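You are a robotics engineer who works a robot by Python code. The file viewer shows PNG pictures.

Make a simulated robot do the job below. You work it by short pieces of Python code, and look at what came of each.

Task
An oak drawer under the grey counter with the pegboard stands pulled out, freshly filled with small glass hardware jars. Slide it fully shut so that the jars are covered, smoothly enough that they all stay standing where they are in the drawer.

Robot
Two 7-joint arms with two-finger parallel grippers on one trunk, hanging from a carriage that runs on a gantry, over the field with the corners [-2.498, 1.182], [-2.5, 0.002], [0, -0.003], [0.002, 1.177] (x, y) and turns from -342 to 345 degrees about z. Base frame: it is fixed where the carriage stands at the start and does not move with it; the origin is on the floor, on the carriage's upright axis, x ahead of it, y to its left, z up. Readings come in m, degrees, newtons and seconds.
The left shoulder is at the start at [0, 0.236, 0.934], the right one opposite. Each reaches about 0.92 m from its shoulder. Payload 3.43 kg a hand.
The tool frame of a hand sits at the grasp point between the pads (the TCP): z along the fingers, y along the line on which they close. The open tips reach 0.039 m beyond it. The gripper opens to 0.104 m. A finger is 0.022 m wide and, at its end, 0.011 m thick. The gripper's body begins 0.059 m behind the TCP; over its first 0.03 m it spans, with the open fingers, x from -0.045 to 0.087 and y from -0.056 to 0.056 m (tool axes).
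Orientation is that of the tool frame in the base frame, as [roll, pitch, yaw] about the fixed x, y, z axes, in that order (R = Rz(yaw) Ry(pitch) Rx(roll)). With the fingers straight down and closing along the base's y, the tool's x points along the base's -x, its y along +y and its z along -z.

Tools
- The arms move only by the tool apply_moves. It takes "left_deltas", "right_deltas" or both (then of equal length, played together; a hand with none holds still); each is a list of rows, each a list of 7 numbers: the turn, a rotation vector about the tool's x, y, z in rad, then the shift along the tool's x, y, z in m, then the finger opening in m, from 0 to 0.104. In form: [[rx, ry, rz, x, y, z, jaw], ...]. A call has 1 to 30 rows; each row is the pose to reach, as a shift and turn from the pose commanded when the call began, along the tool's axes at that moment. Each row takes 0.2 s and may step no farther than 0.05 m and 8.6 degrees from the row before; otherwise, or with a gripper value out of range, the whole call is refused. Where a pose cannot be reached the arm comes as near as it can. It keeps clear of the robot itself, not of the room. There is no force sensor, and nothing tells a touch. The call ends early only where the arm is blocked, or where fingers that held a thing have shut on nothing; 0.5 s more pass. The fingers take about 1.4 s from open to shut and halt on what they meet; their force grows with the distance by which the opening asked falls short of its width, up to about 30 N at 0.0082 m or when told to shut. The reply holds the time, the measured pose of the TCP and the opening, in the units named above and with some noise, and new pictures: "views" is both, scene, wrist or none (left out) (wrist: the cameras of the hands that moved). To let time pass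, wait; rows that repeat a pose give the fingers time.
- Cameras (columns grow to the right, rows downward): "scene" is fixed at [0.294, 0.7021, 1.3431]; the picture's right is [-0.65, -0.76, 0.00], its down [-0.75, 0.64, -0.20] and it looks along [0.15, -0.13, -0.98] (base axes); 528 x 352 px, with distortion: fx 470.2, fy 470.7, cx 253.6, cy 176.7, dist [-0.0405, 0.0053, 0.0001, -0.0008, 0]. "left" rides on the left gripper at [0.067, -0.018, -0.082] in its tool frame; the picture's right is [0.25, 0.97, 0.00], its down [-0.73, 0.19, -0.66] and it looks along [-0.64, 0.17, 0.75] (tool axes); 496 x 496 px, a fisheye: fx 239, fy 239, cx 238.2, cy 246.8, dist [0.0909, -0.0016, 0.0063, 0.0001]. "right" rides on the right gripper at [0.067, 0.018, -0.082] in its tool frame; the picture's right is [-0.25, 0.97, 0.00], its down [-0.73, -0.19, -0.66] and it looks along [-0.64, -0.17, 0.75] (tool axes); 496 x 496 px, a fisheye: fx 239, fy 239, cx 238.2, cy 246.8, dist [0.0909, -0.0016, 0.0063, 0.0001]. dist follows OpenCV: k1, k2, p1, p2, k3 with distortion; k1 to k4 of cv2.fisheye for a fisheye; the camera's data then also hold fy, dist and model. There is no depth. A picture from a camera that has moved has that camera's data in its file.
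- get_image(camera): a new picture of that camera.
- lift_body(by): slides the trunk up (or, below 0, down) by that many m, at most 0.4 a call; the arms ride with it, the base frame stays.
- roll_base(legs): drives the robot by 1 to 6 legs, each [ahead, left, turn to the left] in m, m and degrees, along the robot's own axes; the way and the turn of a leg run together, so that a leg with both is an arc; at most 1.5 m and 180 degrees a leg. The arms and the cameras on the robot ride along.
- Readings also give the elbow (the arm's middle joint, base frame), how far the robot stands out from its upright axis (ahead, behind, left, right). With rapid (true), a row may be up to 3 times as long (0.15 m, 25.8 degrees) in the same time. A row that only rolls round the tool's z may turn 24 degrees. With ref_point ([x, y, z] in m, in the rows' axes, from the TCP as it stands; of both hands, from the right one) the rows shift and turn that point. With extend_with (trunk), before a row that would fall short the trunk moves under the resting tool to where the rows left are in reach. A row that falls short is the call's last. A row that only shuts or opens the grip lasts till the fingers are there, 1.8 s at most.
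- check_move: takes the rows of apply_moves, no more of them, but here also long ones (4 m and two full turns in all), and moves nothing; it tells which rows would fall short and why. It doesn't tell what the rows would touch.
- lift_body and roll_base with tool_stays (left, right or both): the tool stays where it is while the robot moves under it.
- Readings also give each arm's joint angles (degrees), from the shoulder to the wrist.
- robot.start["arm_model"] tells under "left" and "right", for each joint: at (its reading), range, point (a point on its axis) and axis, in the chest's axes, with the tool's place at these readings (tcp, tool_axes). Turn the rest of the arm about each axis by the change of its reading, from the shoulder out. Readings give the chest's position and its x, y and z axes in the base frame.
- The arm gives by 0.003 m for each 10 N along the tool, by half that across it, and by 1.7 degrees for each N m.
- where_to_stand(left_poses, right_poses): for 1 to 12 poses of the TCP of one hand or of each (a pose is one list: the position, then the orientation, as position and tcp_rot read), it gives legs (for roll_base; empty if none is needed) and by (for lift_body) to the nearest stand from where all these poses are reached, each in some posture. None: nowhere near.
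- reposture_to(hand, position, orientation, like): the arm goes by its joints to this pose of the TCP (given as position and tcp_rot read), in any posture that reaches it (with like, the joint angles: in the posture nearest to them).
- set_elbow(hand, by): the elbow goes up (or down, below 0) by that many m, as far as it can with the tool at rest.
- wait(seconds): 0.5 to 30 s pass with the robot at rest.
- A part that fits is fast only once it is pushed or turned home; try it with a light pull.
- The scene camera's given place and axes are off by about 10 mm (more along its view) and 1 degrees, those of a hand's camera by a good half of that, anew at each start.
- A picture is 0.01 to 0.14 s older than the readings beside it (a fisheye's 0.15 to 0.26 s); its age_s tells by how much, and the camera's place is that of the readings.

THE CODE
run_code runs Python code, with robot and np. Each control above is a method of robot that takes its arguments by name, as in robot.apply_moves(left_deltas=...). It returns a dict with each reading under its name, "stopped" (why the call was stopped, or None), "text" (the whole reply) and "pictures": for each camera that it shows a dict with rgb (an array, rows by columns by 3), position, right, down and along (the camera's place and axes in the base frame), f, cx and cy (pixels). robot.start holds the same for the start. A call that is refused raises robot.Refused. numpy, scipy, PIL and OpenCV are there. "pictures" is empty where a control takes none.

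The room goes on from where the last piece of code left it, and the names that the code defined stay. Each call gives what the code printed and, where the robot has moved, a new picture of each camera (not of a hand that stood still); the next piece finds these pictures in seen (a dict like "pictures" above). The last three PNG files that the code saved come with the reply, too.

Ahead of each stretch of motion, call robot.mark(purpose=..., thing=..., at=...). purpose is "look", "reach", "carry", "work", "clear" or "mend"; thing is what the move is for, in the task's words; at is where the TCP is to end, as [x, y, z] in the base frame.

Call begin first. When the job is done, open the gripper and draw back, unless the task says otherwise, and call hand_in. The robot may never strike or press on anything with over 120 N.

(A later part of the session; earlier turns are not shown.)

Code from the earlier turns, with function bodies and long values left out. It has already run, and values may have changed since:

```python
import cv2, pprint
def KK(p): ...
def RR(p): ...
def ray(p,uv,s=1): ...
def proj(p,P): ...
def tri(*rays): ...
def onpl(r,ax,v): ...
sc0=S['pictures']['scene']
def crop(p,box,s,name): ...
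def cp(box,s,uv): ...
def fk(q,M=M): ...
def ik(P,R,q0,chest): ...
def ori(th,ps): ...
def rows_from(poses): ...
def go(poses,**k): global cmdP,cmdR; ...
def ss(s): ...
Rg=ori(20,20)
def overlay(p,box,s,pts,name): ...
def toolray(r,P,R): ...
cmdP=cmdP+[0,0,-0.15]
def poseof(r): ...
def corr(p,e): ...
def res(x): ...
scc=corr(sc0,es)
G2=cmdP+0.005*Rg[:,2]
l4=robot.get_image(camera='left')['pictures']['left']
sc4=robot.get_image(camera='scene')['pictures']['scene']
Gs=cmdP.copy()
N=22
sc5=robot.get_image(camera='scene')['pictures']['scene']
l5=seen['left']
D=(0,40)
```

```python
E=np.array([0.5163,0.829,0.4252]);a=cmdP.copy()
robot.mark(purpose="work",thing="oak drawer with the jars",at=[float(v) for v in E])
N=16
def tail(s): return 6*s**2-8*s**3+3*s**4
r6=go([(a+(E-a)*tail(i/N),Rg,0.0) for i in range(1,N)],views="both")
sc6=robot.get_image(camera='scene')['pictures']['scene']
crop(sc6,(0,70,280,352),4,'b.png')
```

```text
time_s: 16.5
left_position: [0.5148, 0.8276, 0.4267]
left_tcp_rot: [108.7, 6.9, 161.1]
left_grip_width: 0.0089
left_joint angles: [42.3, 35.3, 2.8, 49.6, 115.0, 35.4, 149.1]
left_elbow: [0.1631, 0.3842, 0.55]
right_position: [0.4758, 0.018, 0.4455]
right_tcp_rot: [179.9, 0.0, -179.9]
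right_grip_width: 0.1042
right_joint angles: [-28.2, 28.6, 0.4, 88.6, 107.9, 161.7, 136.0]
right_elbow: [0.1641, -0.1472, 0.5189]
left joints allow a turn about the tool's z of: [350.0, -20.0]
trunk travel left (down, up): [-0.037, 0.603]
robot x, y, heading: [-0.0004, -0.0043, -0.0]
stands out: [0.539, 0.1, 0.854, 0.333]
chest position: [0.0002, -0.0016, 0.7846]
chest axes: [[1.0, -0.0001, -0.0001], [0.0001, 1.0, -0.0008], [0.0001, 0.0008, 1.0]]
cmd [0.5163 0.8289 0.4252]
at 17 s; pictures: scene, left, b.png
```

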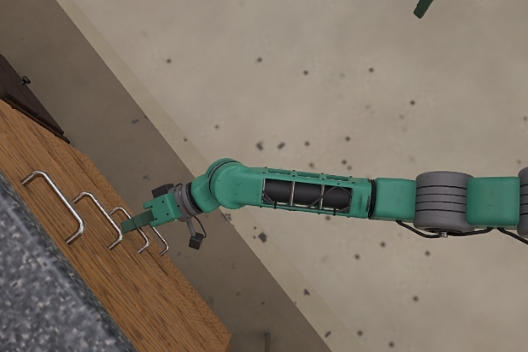

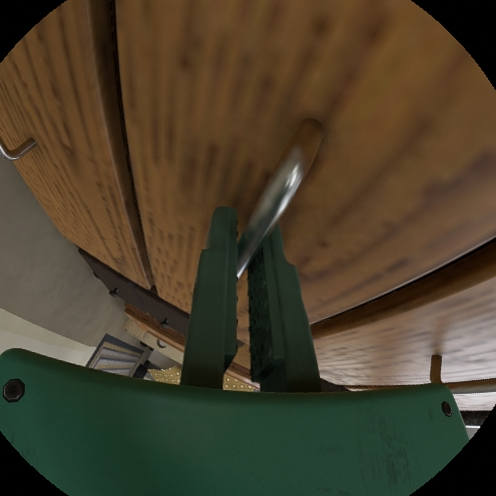

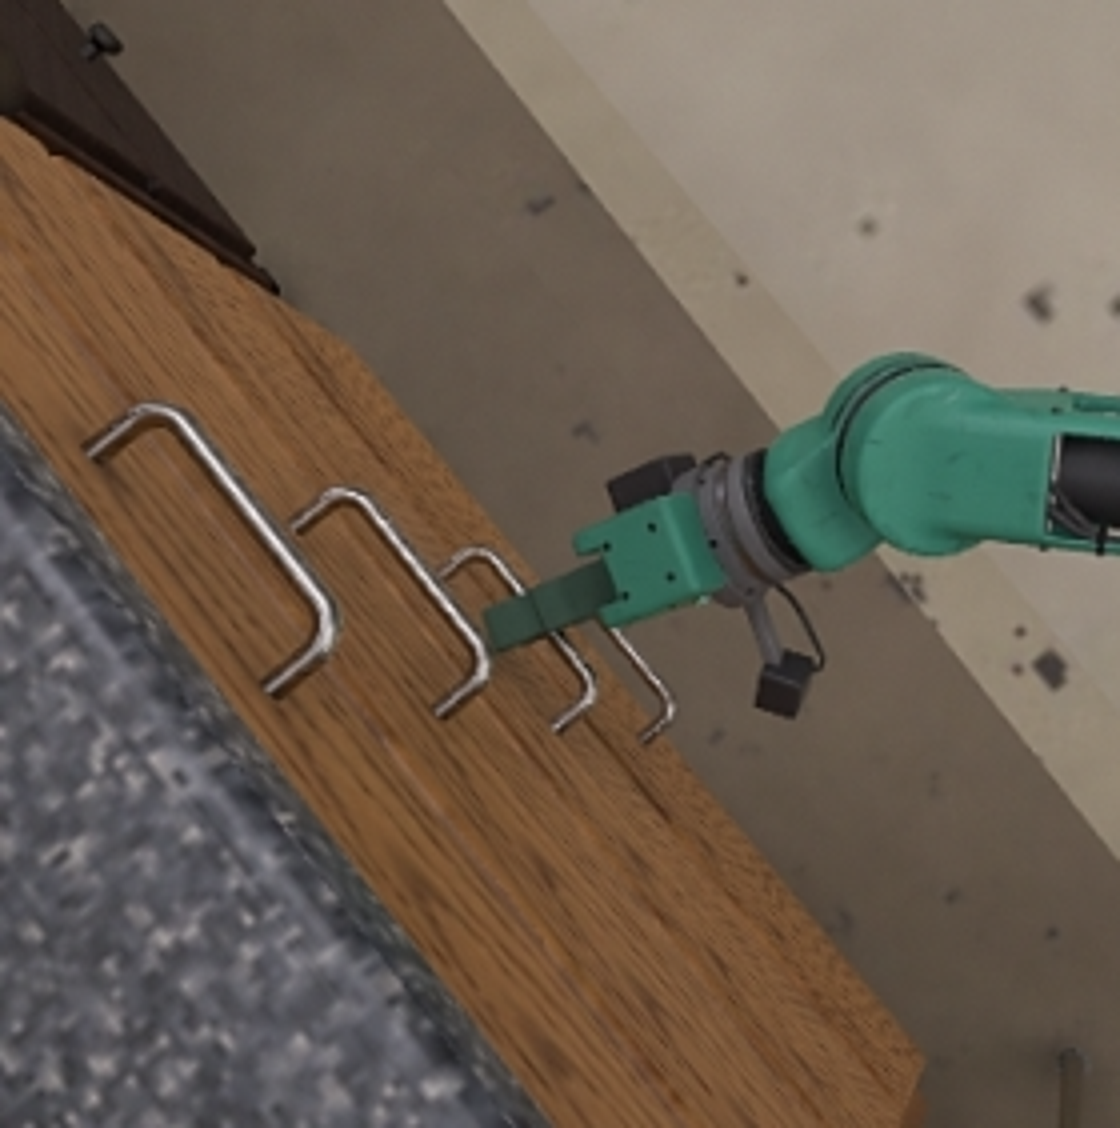

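```python
def avg(cam,n=5):
    ps=[robot.get_image(camera=cam)['pictures'][cam] for _ in range(n)]
    q=dict(ps[-1]);q['f32']=np.mean([p['rgb'].astype(np.float32) for p in ps],0);q['rgb']=q['f32'].round().astype(np.uint8);return q
sA=avg('scene');lA=avg('left',3)
a=cmdP.copy()
robot.mark(purpose="work",thing="oak drawer with the jars",at=[float(v) for v in a+[0,0.004,0]])
r7=go([(a+[0,d,0],Rg,0.0) for d in(0.0015,0.003,0.004)])
sB=avg('scene');lB=avg('left',3)
def shift(p,q,box):
    g=[cv2.cvtColor(x['f32'],cv2.COLOR_RGB2GRAY)[box[1]:box[3],box[0]:box[2]].copy() for x in(p,q)]
    w=np.eye(2,3,dtype=np.float32)
    cc,w=cv2.findTransformECC(g[0],g[1],w,cv2.MOTION_TRANSLATION,(3,100,1e-6),None,1);return w[:,2],round(cc,3)
print('our handle',shift(sA,sB,(135,234,155,256)),'top handle',shift(sA,sB,(60,215,90,250)),'gripper',shift(sA,sB,(150,195,180,225)))
print('hand cam: lower handle',shift(lA,lB,(3,130,45,165)),'own handle',shift(lA,lB,(260,110,330,210)))
crop(sB,(0,70,280,352),4,'b.png')
```

```text
time_s: 17.3
left_position: [0.5148, 0.8276, 0.4267]
left_tcp_rot: [108.7, 6.9, 161.1]
left_grip_width: 0.0089
left_joint angles: [42.4, 35.8, 2.6, 49.1, 114.8, 35.2, 149.3]
left_elbow: [0.1674, 0.3854, 0.55]
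right_position: [0.4738, 0.0165, 0.4447]
right_tcp_rot: [-180.0, 0.0, -179.9]
right_grip_width: 0.1042
right_joint angles: [-28.2, 28.6, 0.4, 88.6, 107.9, 161.7, 136.1]
right_elbow: [0.1641, -0.1472, 0.5189]
left joints allow a turn about the tool's z of: [350.0, -20.0]
trunk travel left (down, up): [-0.037, 0.603]
robot x, y, heading: [-0.0004, -0.0043, -0.0]
stands out: [0.538, 0.101, 0.854, 0.334]
chest position: [-0.0009, -0.0033, 0.7845]
chest axes: [[1.0, -0.0002, -0.0006], [0.0002, 1.0, -0.0019], [0.0006, 0.0019, 1.0]]
cmd [0.5163 0.8329 0.4252]
our handle (array([0.0027, 0.0019], dtype=float32), 1.0) top handle (array([-0.0001,  0.0001], dtype=float32), 1.0) gripper (array([0.0346, 0.0299], dtype=float32), 0.982)
hand cam: lower handle (array([0.0447, 0.0254], dtype=float32), 0.997) own handle (array([-0.0043,  0.0173], dtype=float32), 1.0)
at 17 s; pictures: scene, b.png
```

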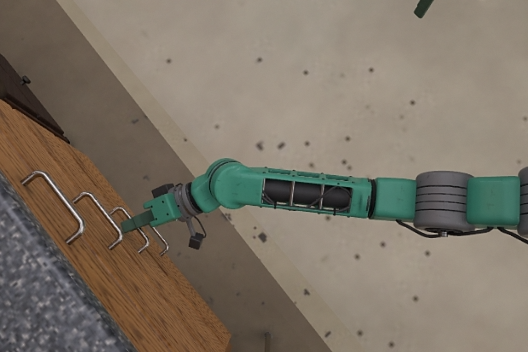

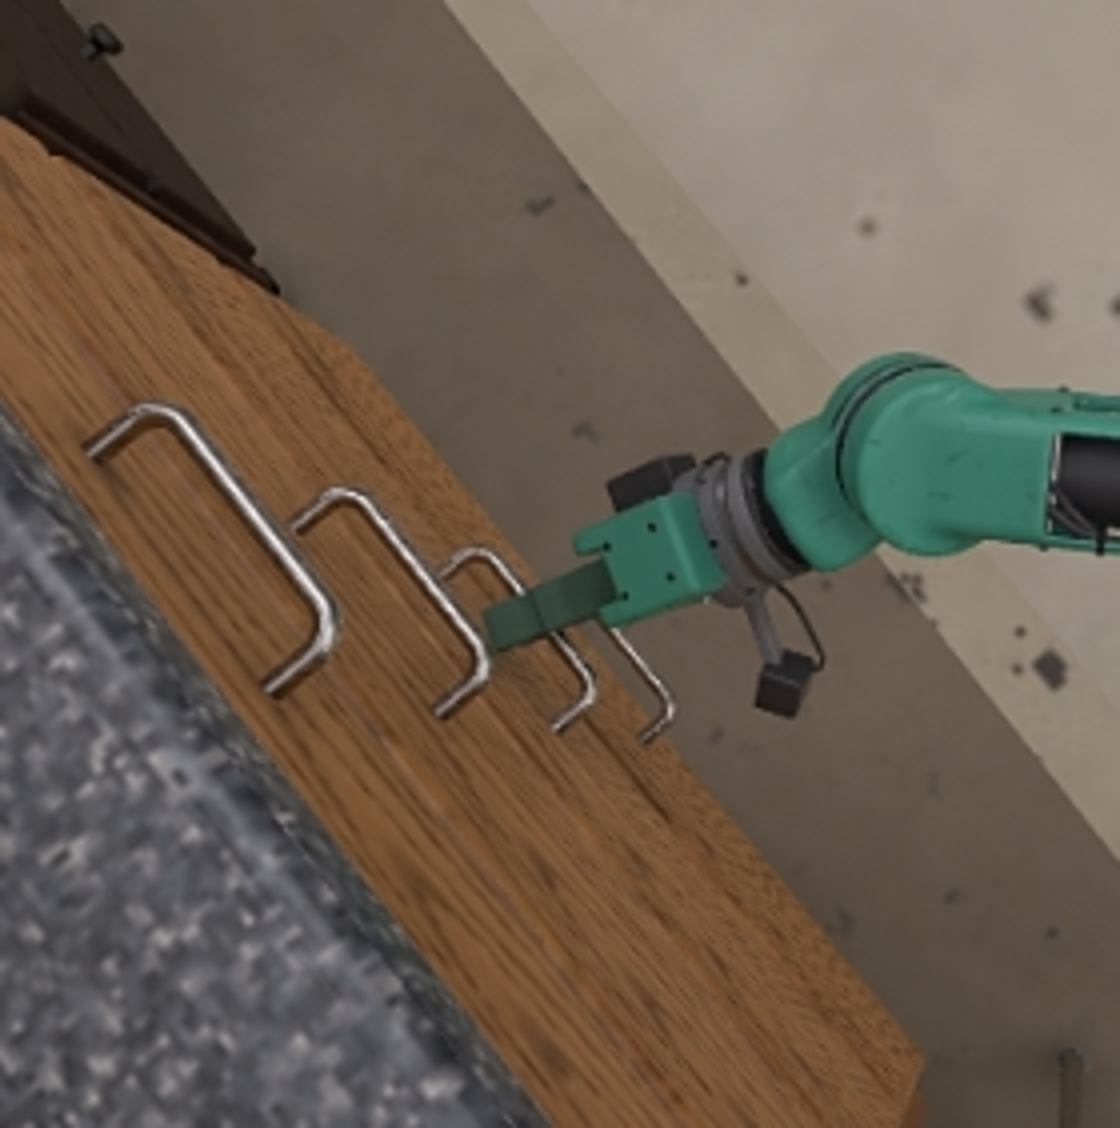

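```python
a=np.array([0.5155,0.828,0.426]);E=a-0.15*Rg[:,2]
robot.mark(purpose="clear",thing="handle of the shut oak drawer",at=[float(v) for v in E])
N=10
poses=[(a,Rg,0.014),(a,Rg,0.024)]+[(a+(E-a)*ss(i/N),Rg,0.024+0.08*float(np.clip((i-2)/7,0,1))) for i in range(1,N+1)]
r8=go(poses,views="both")
sC=avg('scene')
print('our handle',shift(sB,sC,(135,238,153,256)))
crop(sC,(0,70,280,352),4,'b.png')
```

```text
time_s: 20.6
left_position: [0.4652, 0.695, 0.4763]
left_tcp_rot: [108.8, 6.7, 161.2]
left_grip_width: 0.1044
left_joint angles: [34.6, 3.8, 17.1, 84.0, 118.9, 55.6, 130.0]
left_elbow: [0.0839, 0.2956, 0.487]
right_position: [0.4766, 0.0195, 0.4453]
right_tcp_rot: [179.9, 0.0, -179.9]
right_grip_width: 0.1042
right_joint angles: [-28.2, 28.6, 0.4, 88.5, 107.8, 161.7, 136.0]
right_elbow: [0.1641, -0.1472, 0.5189]
left joints allow a turn about the tool's z of: [310.0, -40.0]
trunk travel left (down, up): [-0.037, 0.603]
robot x, y, heading: [-0.0004, -0.0042, -0.0]
stands out: [0.539, 0.098, 0.756, 0.332]
chest position: [0.0006, 0.0003, 0.785]
chest axes: [[1.0, 0.0, 0.0001], [0.0, 1.0, 0.0001], [-0.0001, -0.0001, 1.0]]
cmd [0.4642 0.6955 0.4742]
our handle (array([ 0.0458, -0.0336], dtype=float32), 0.979)
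at 21 s; pictures: scene, right, left, b.png
```

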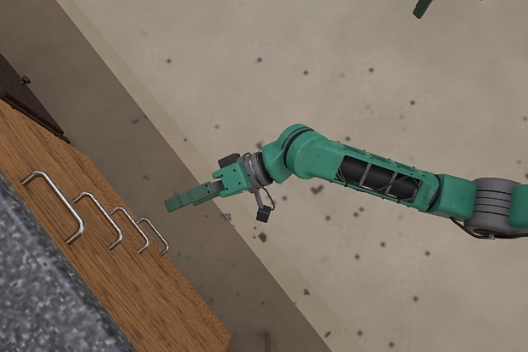

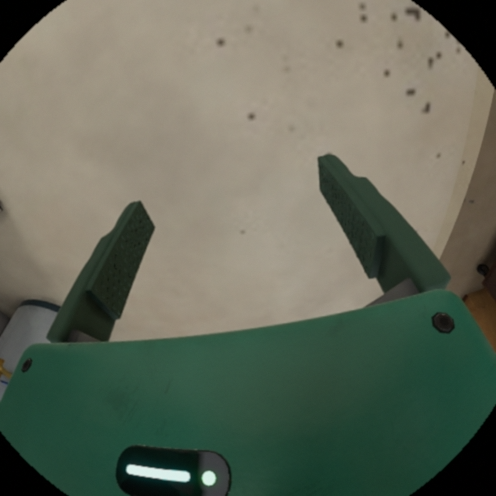

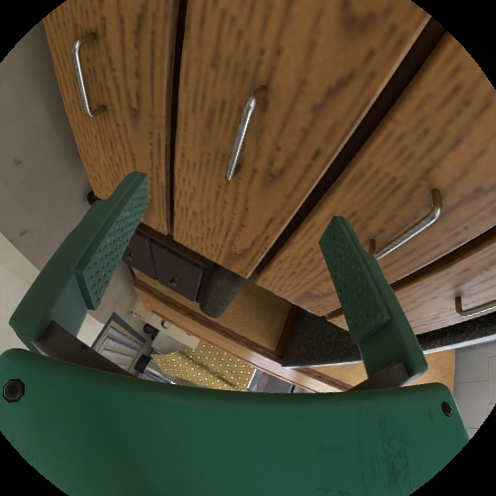

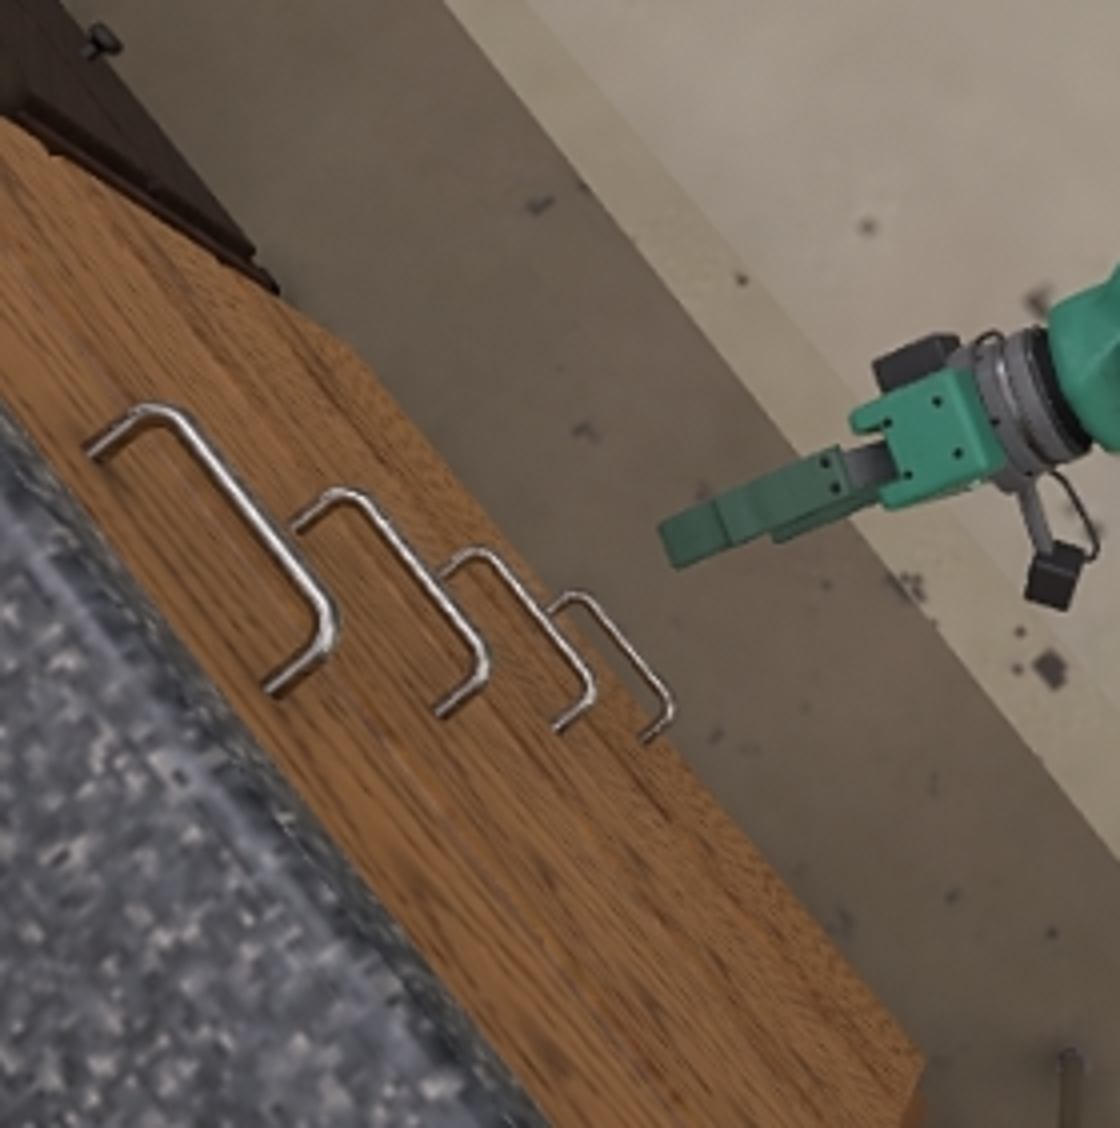

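Request:
hand_in()

```text
Handed in.
```

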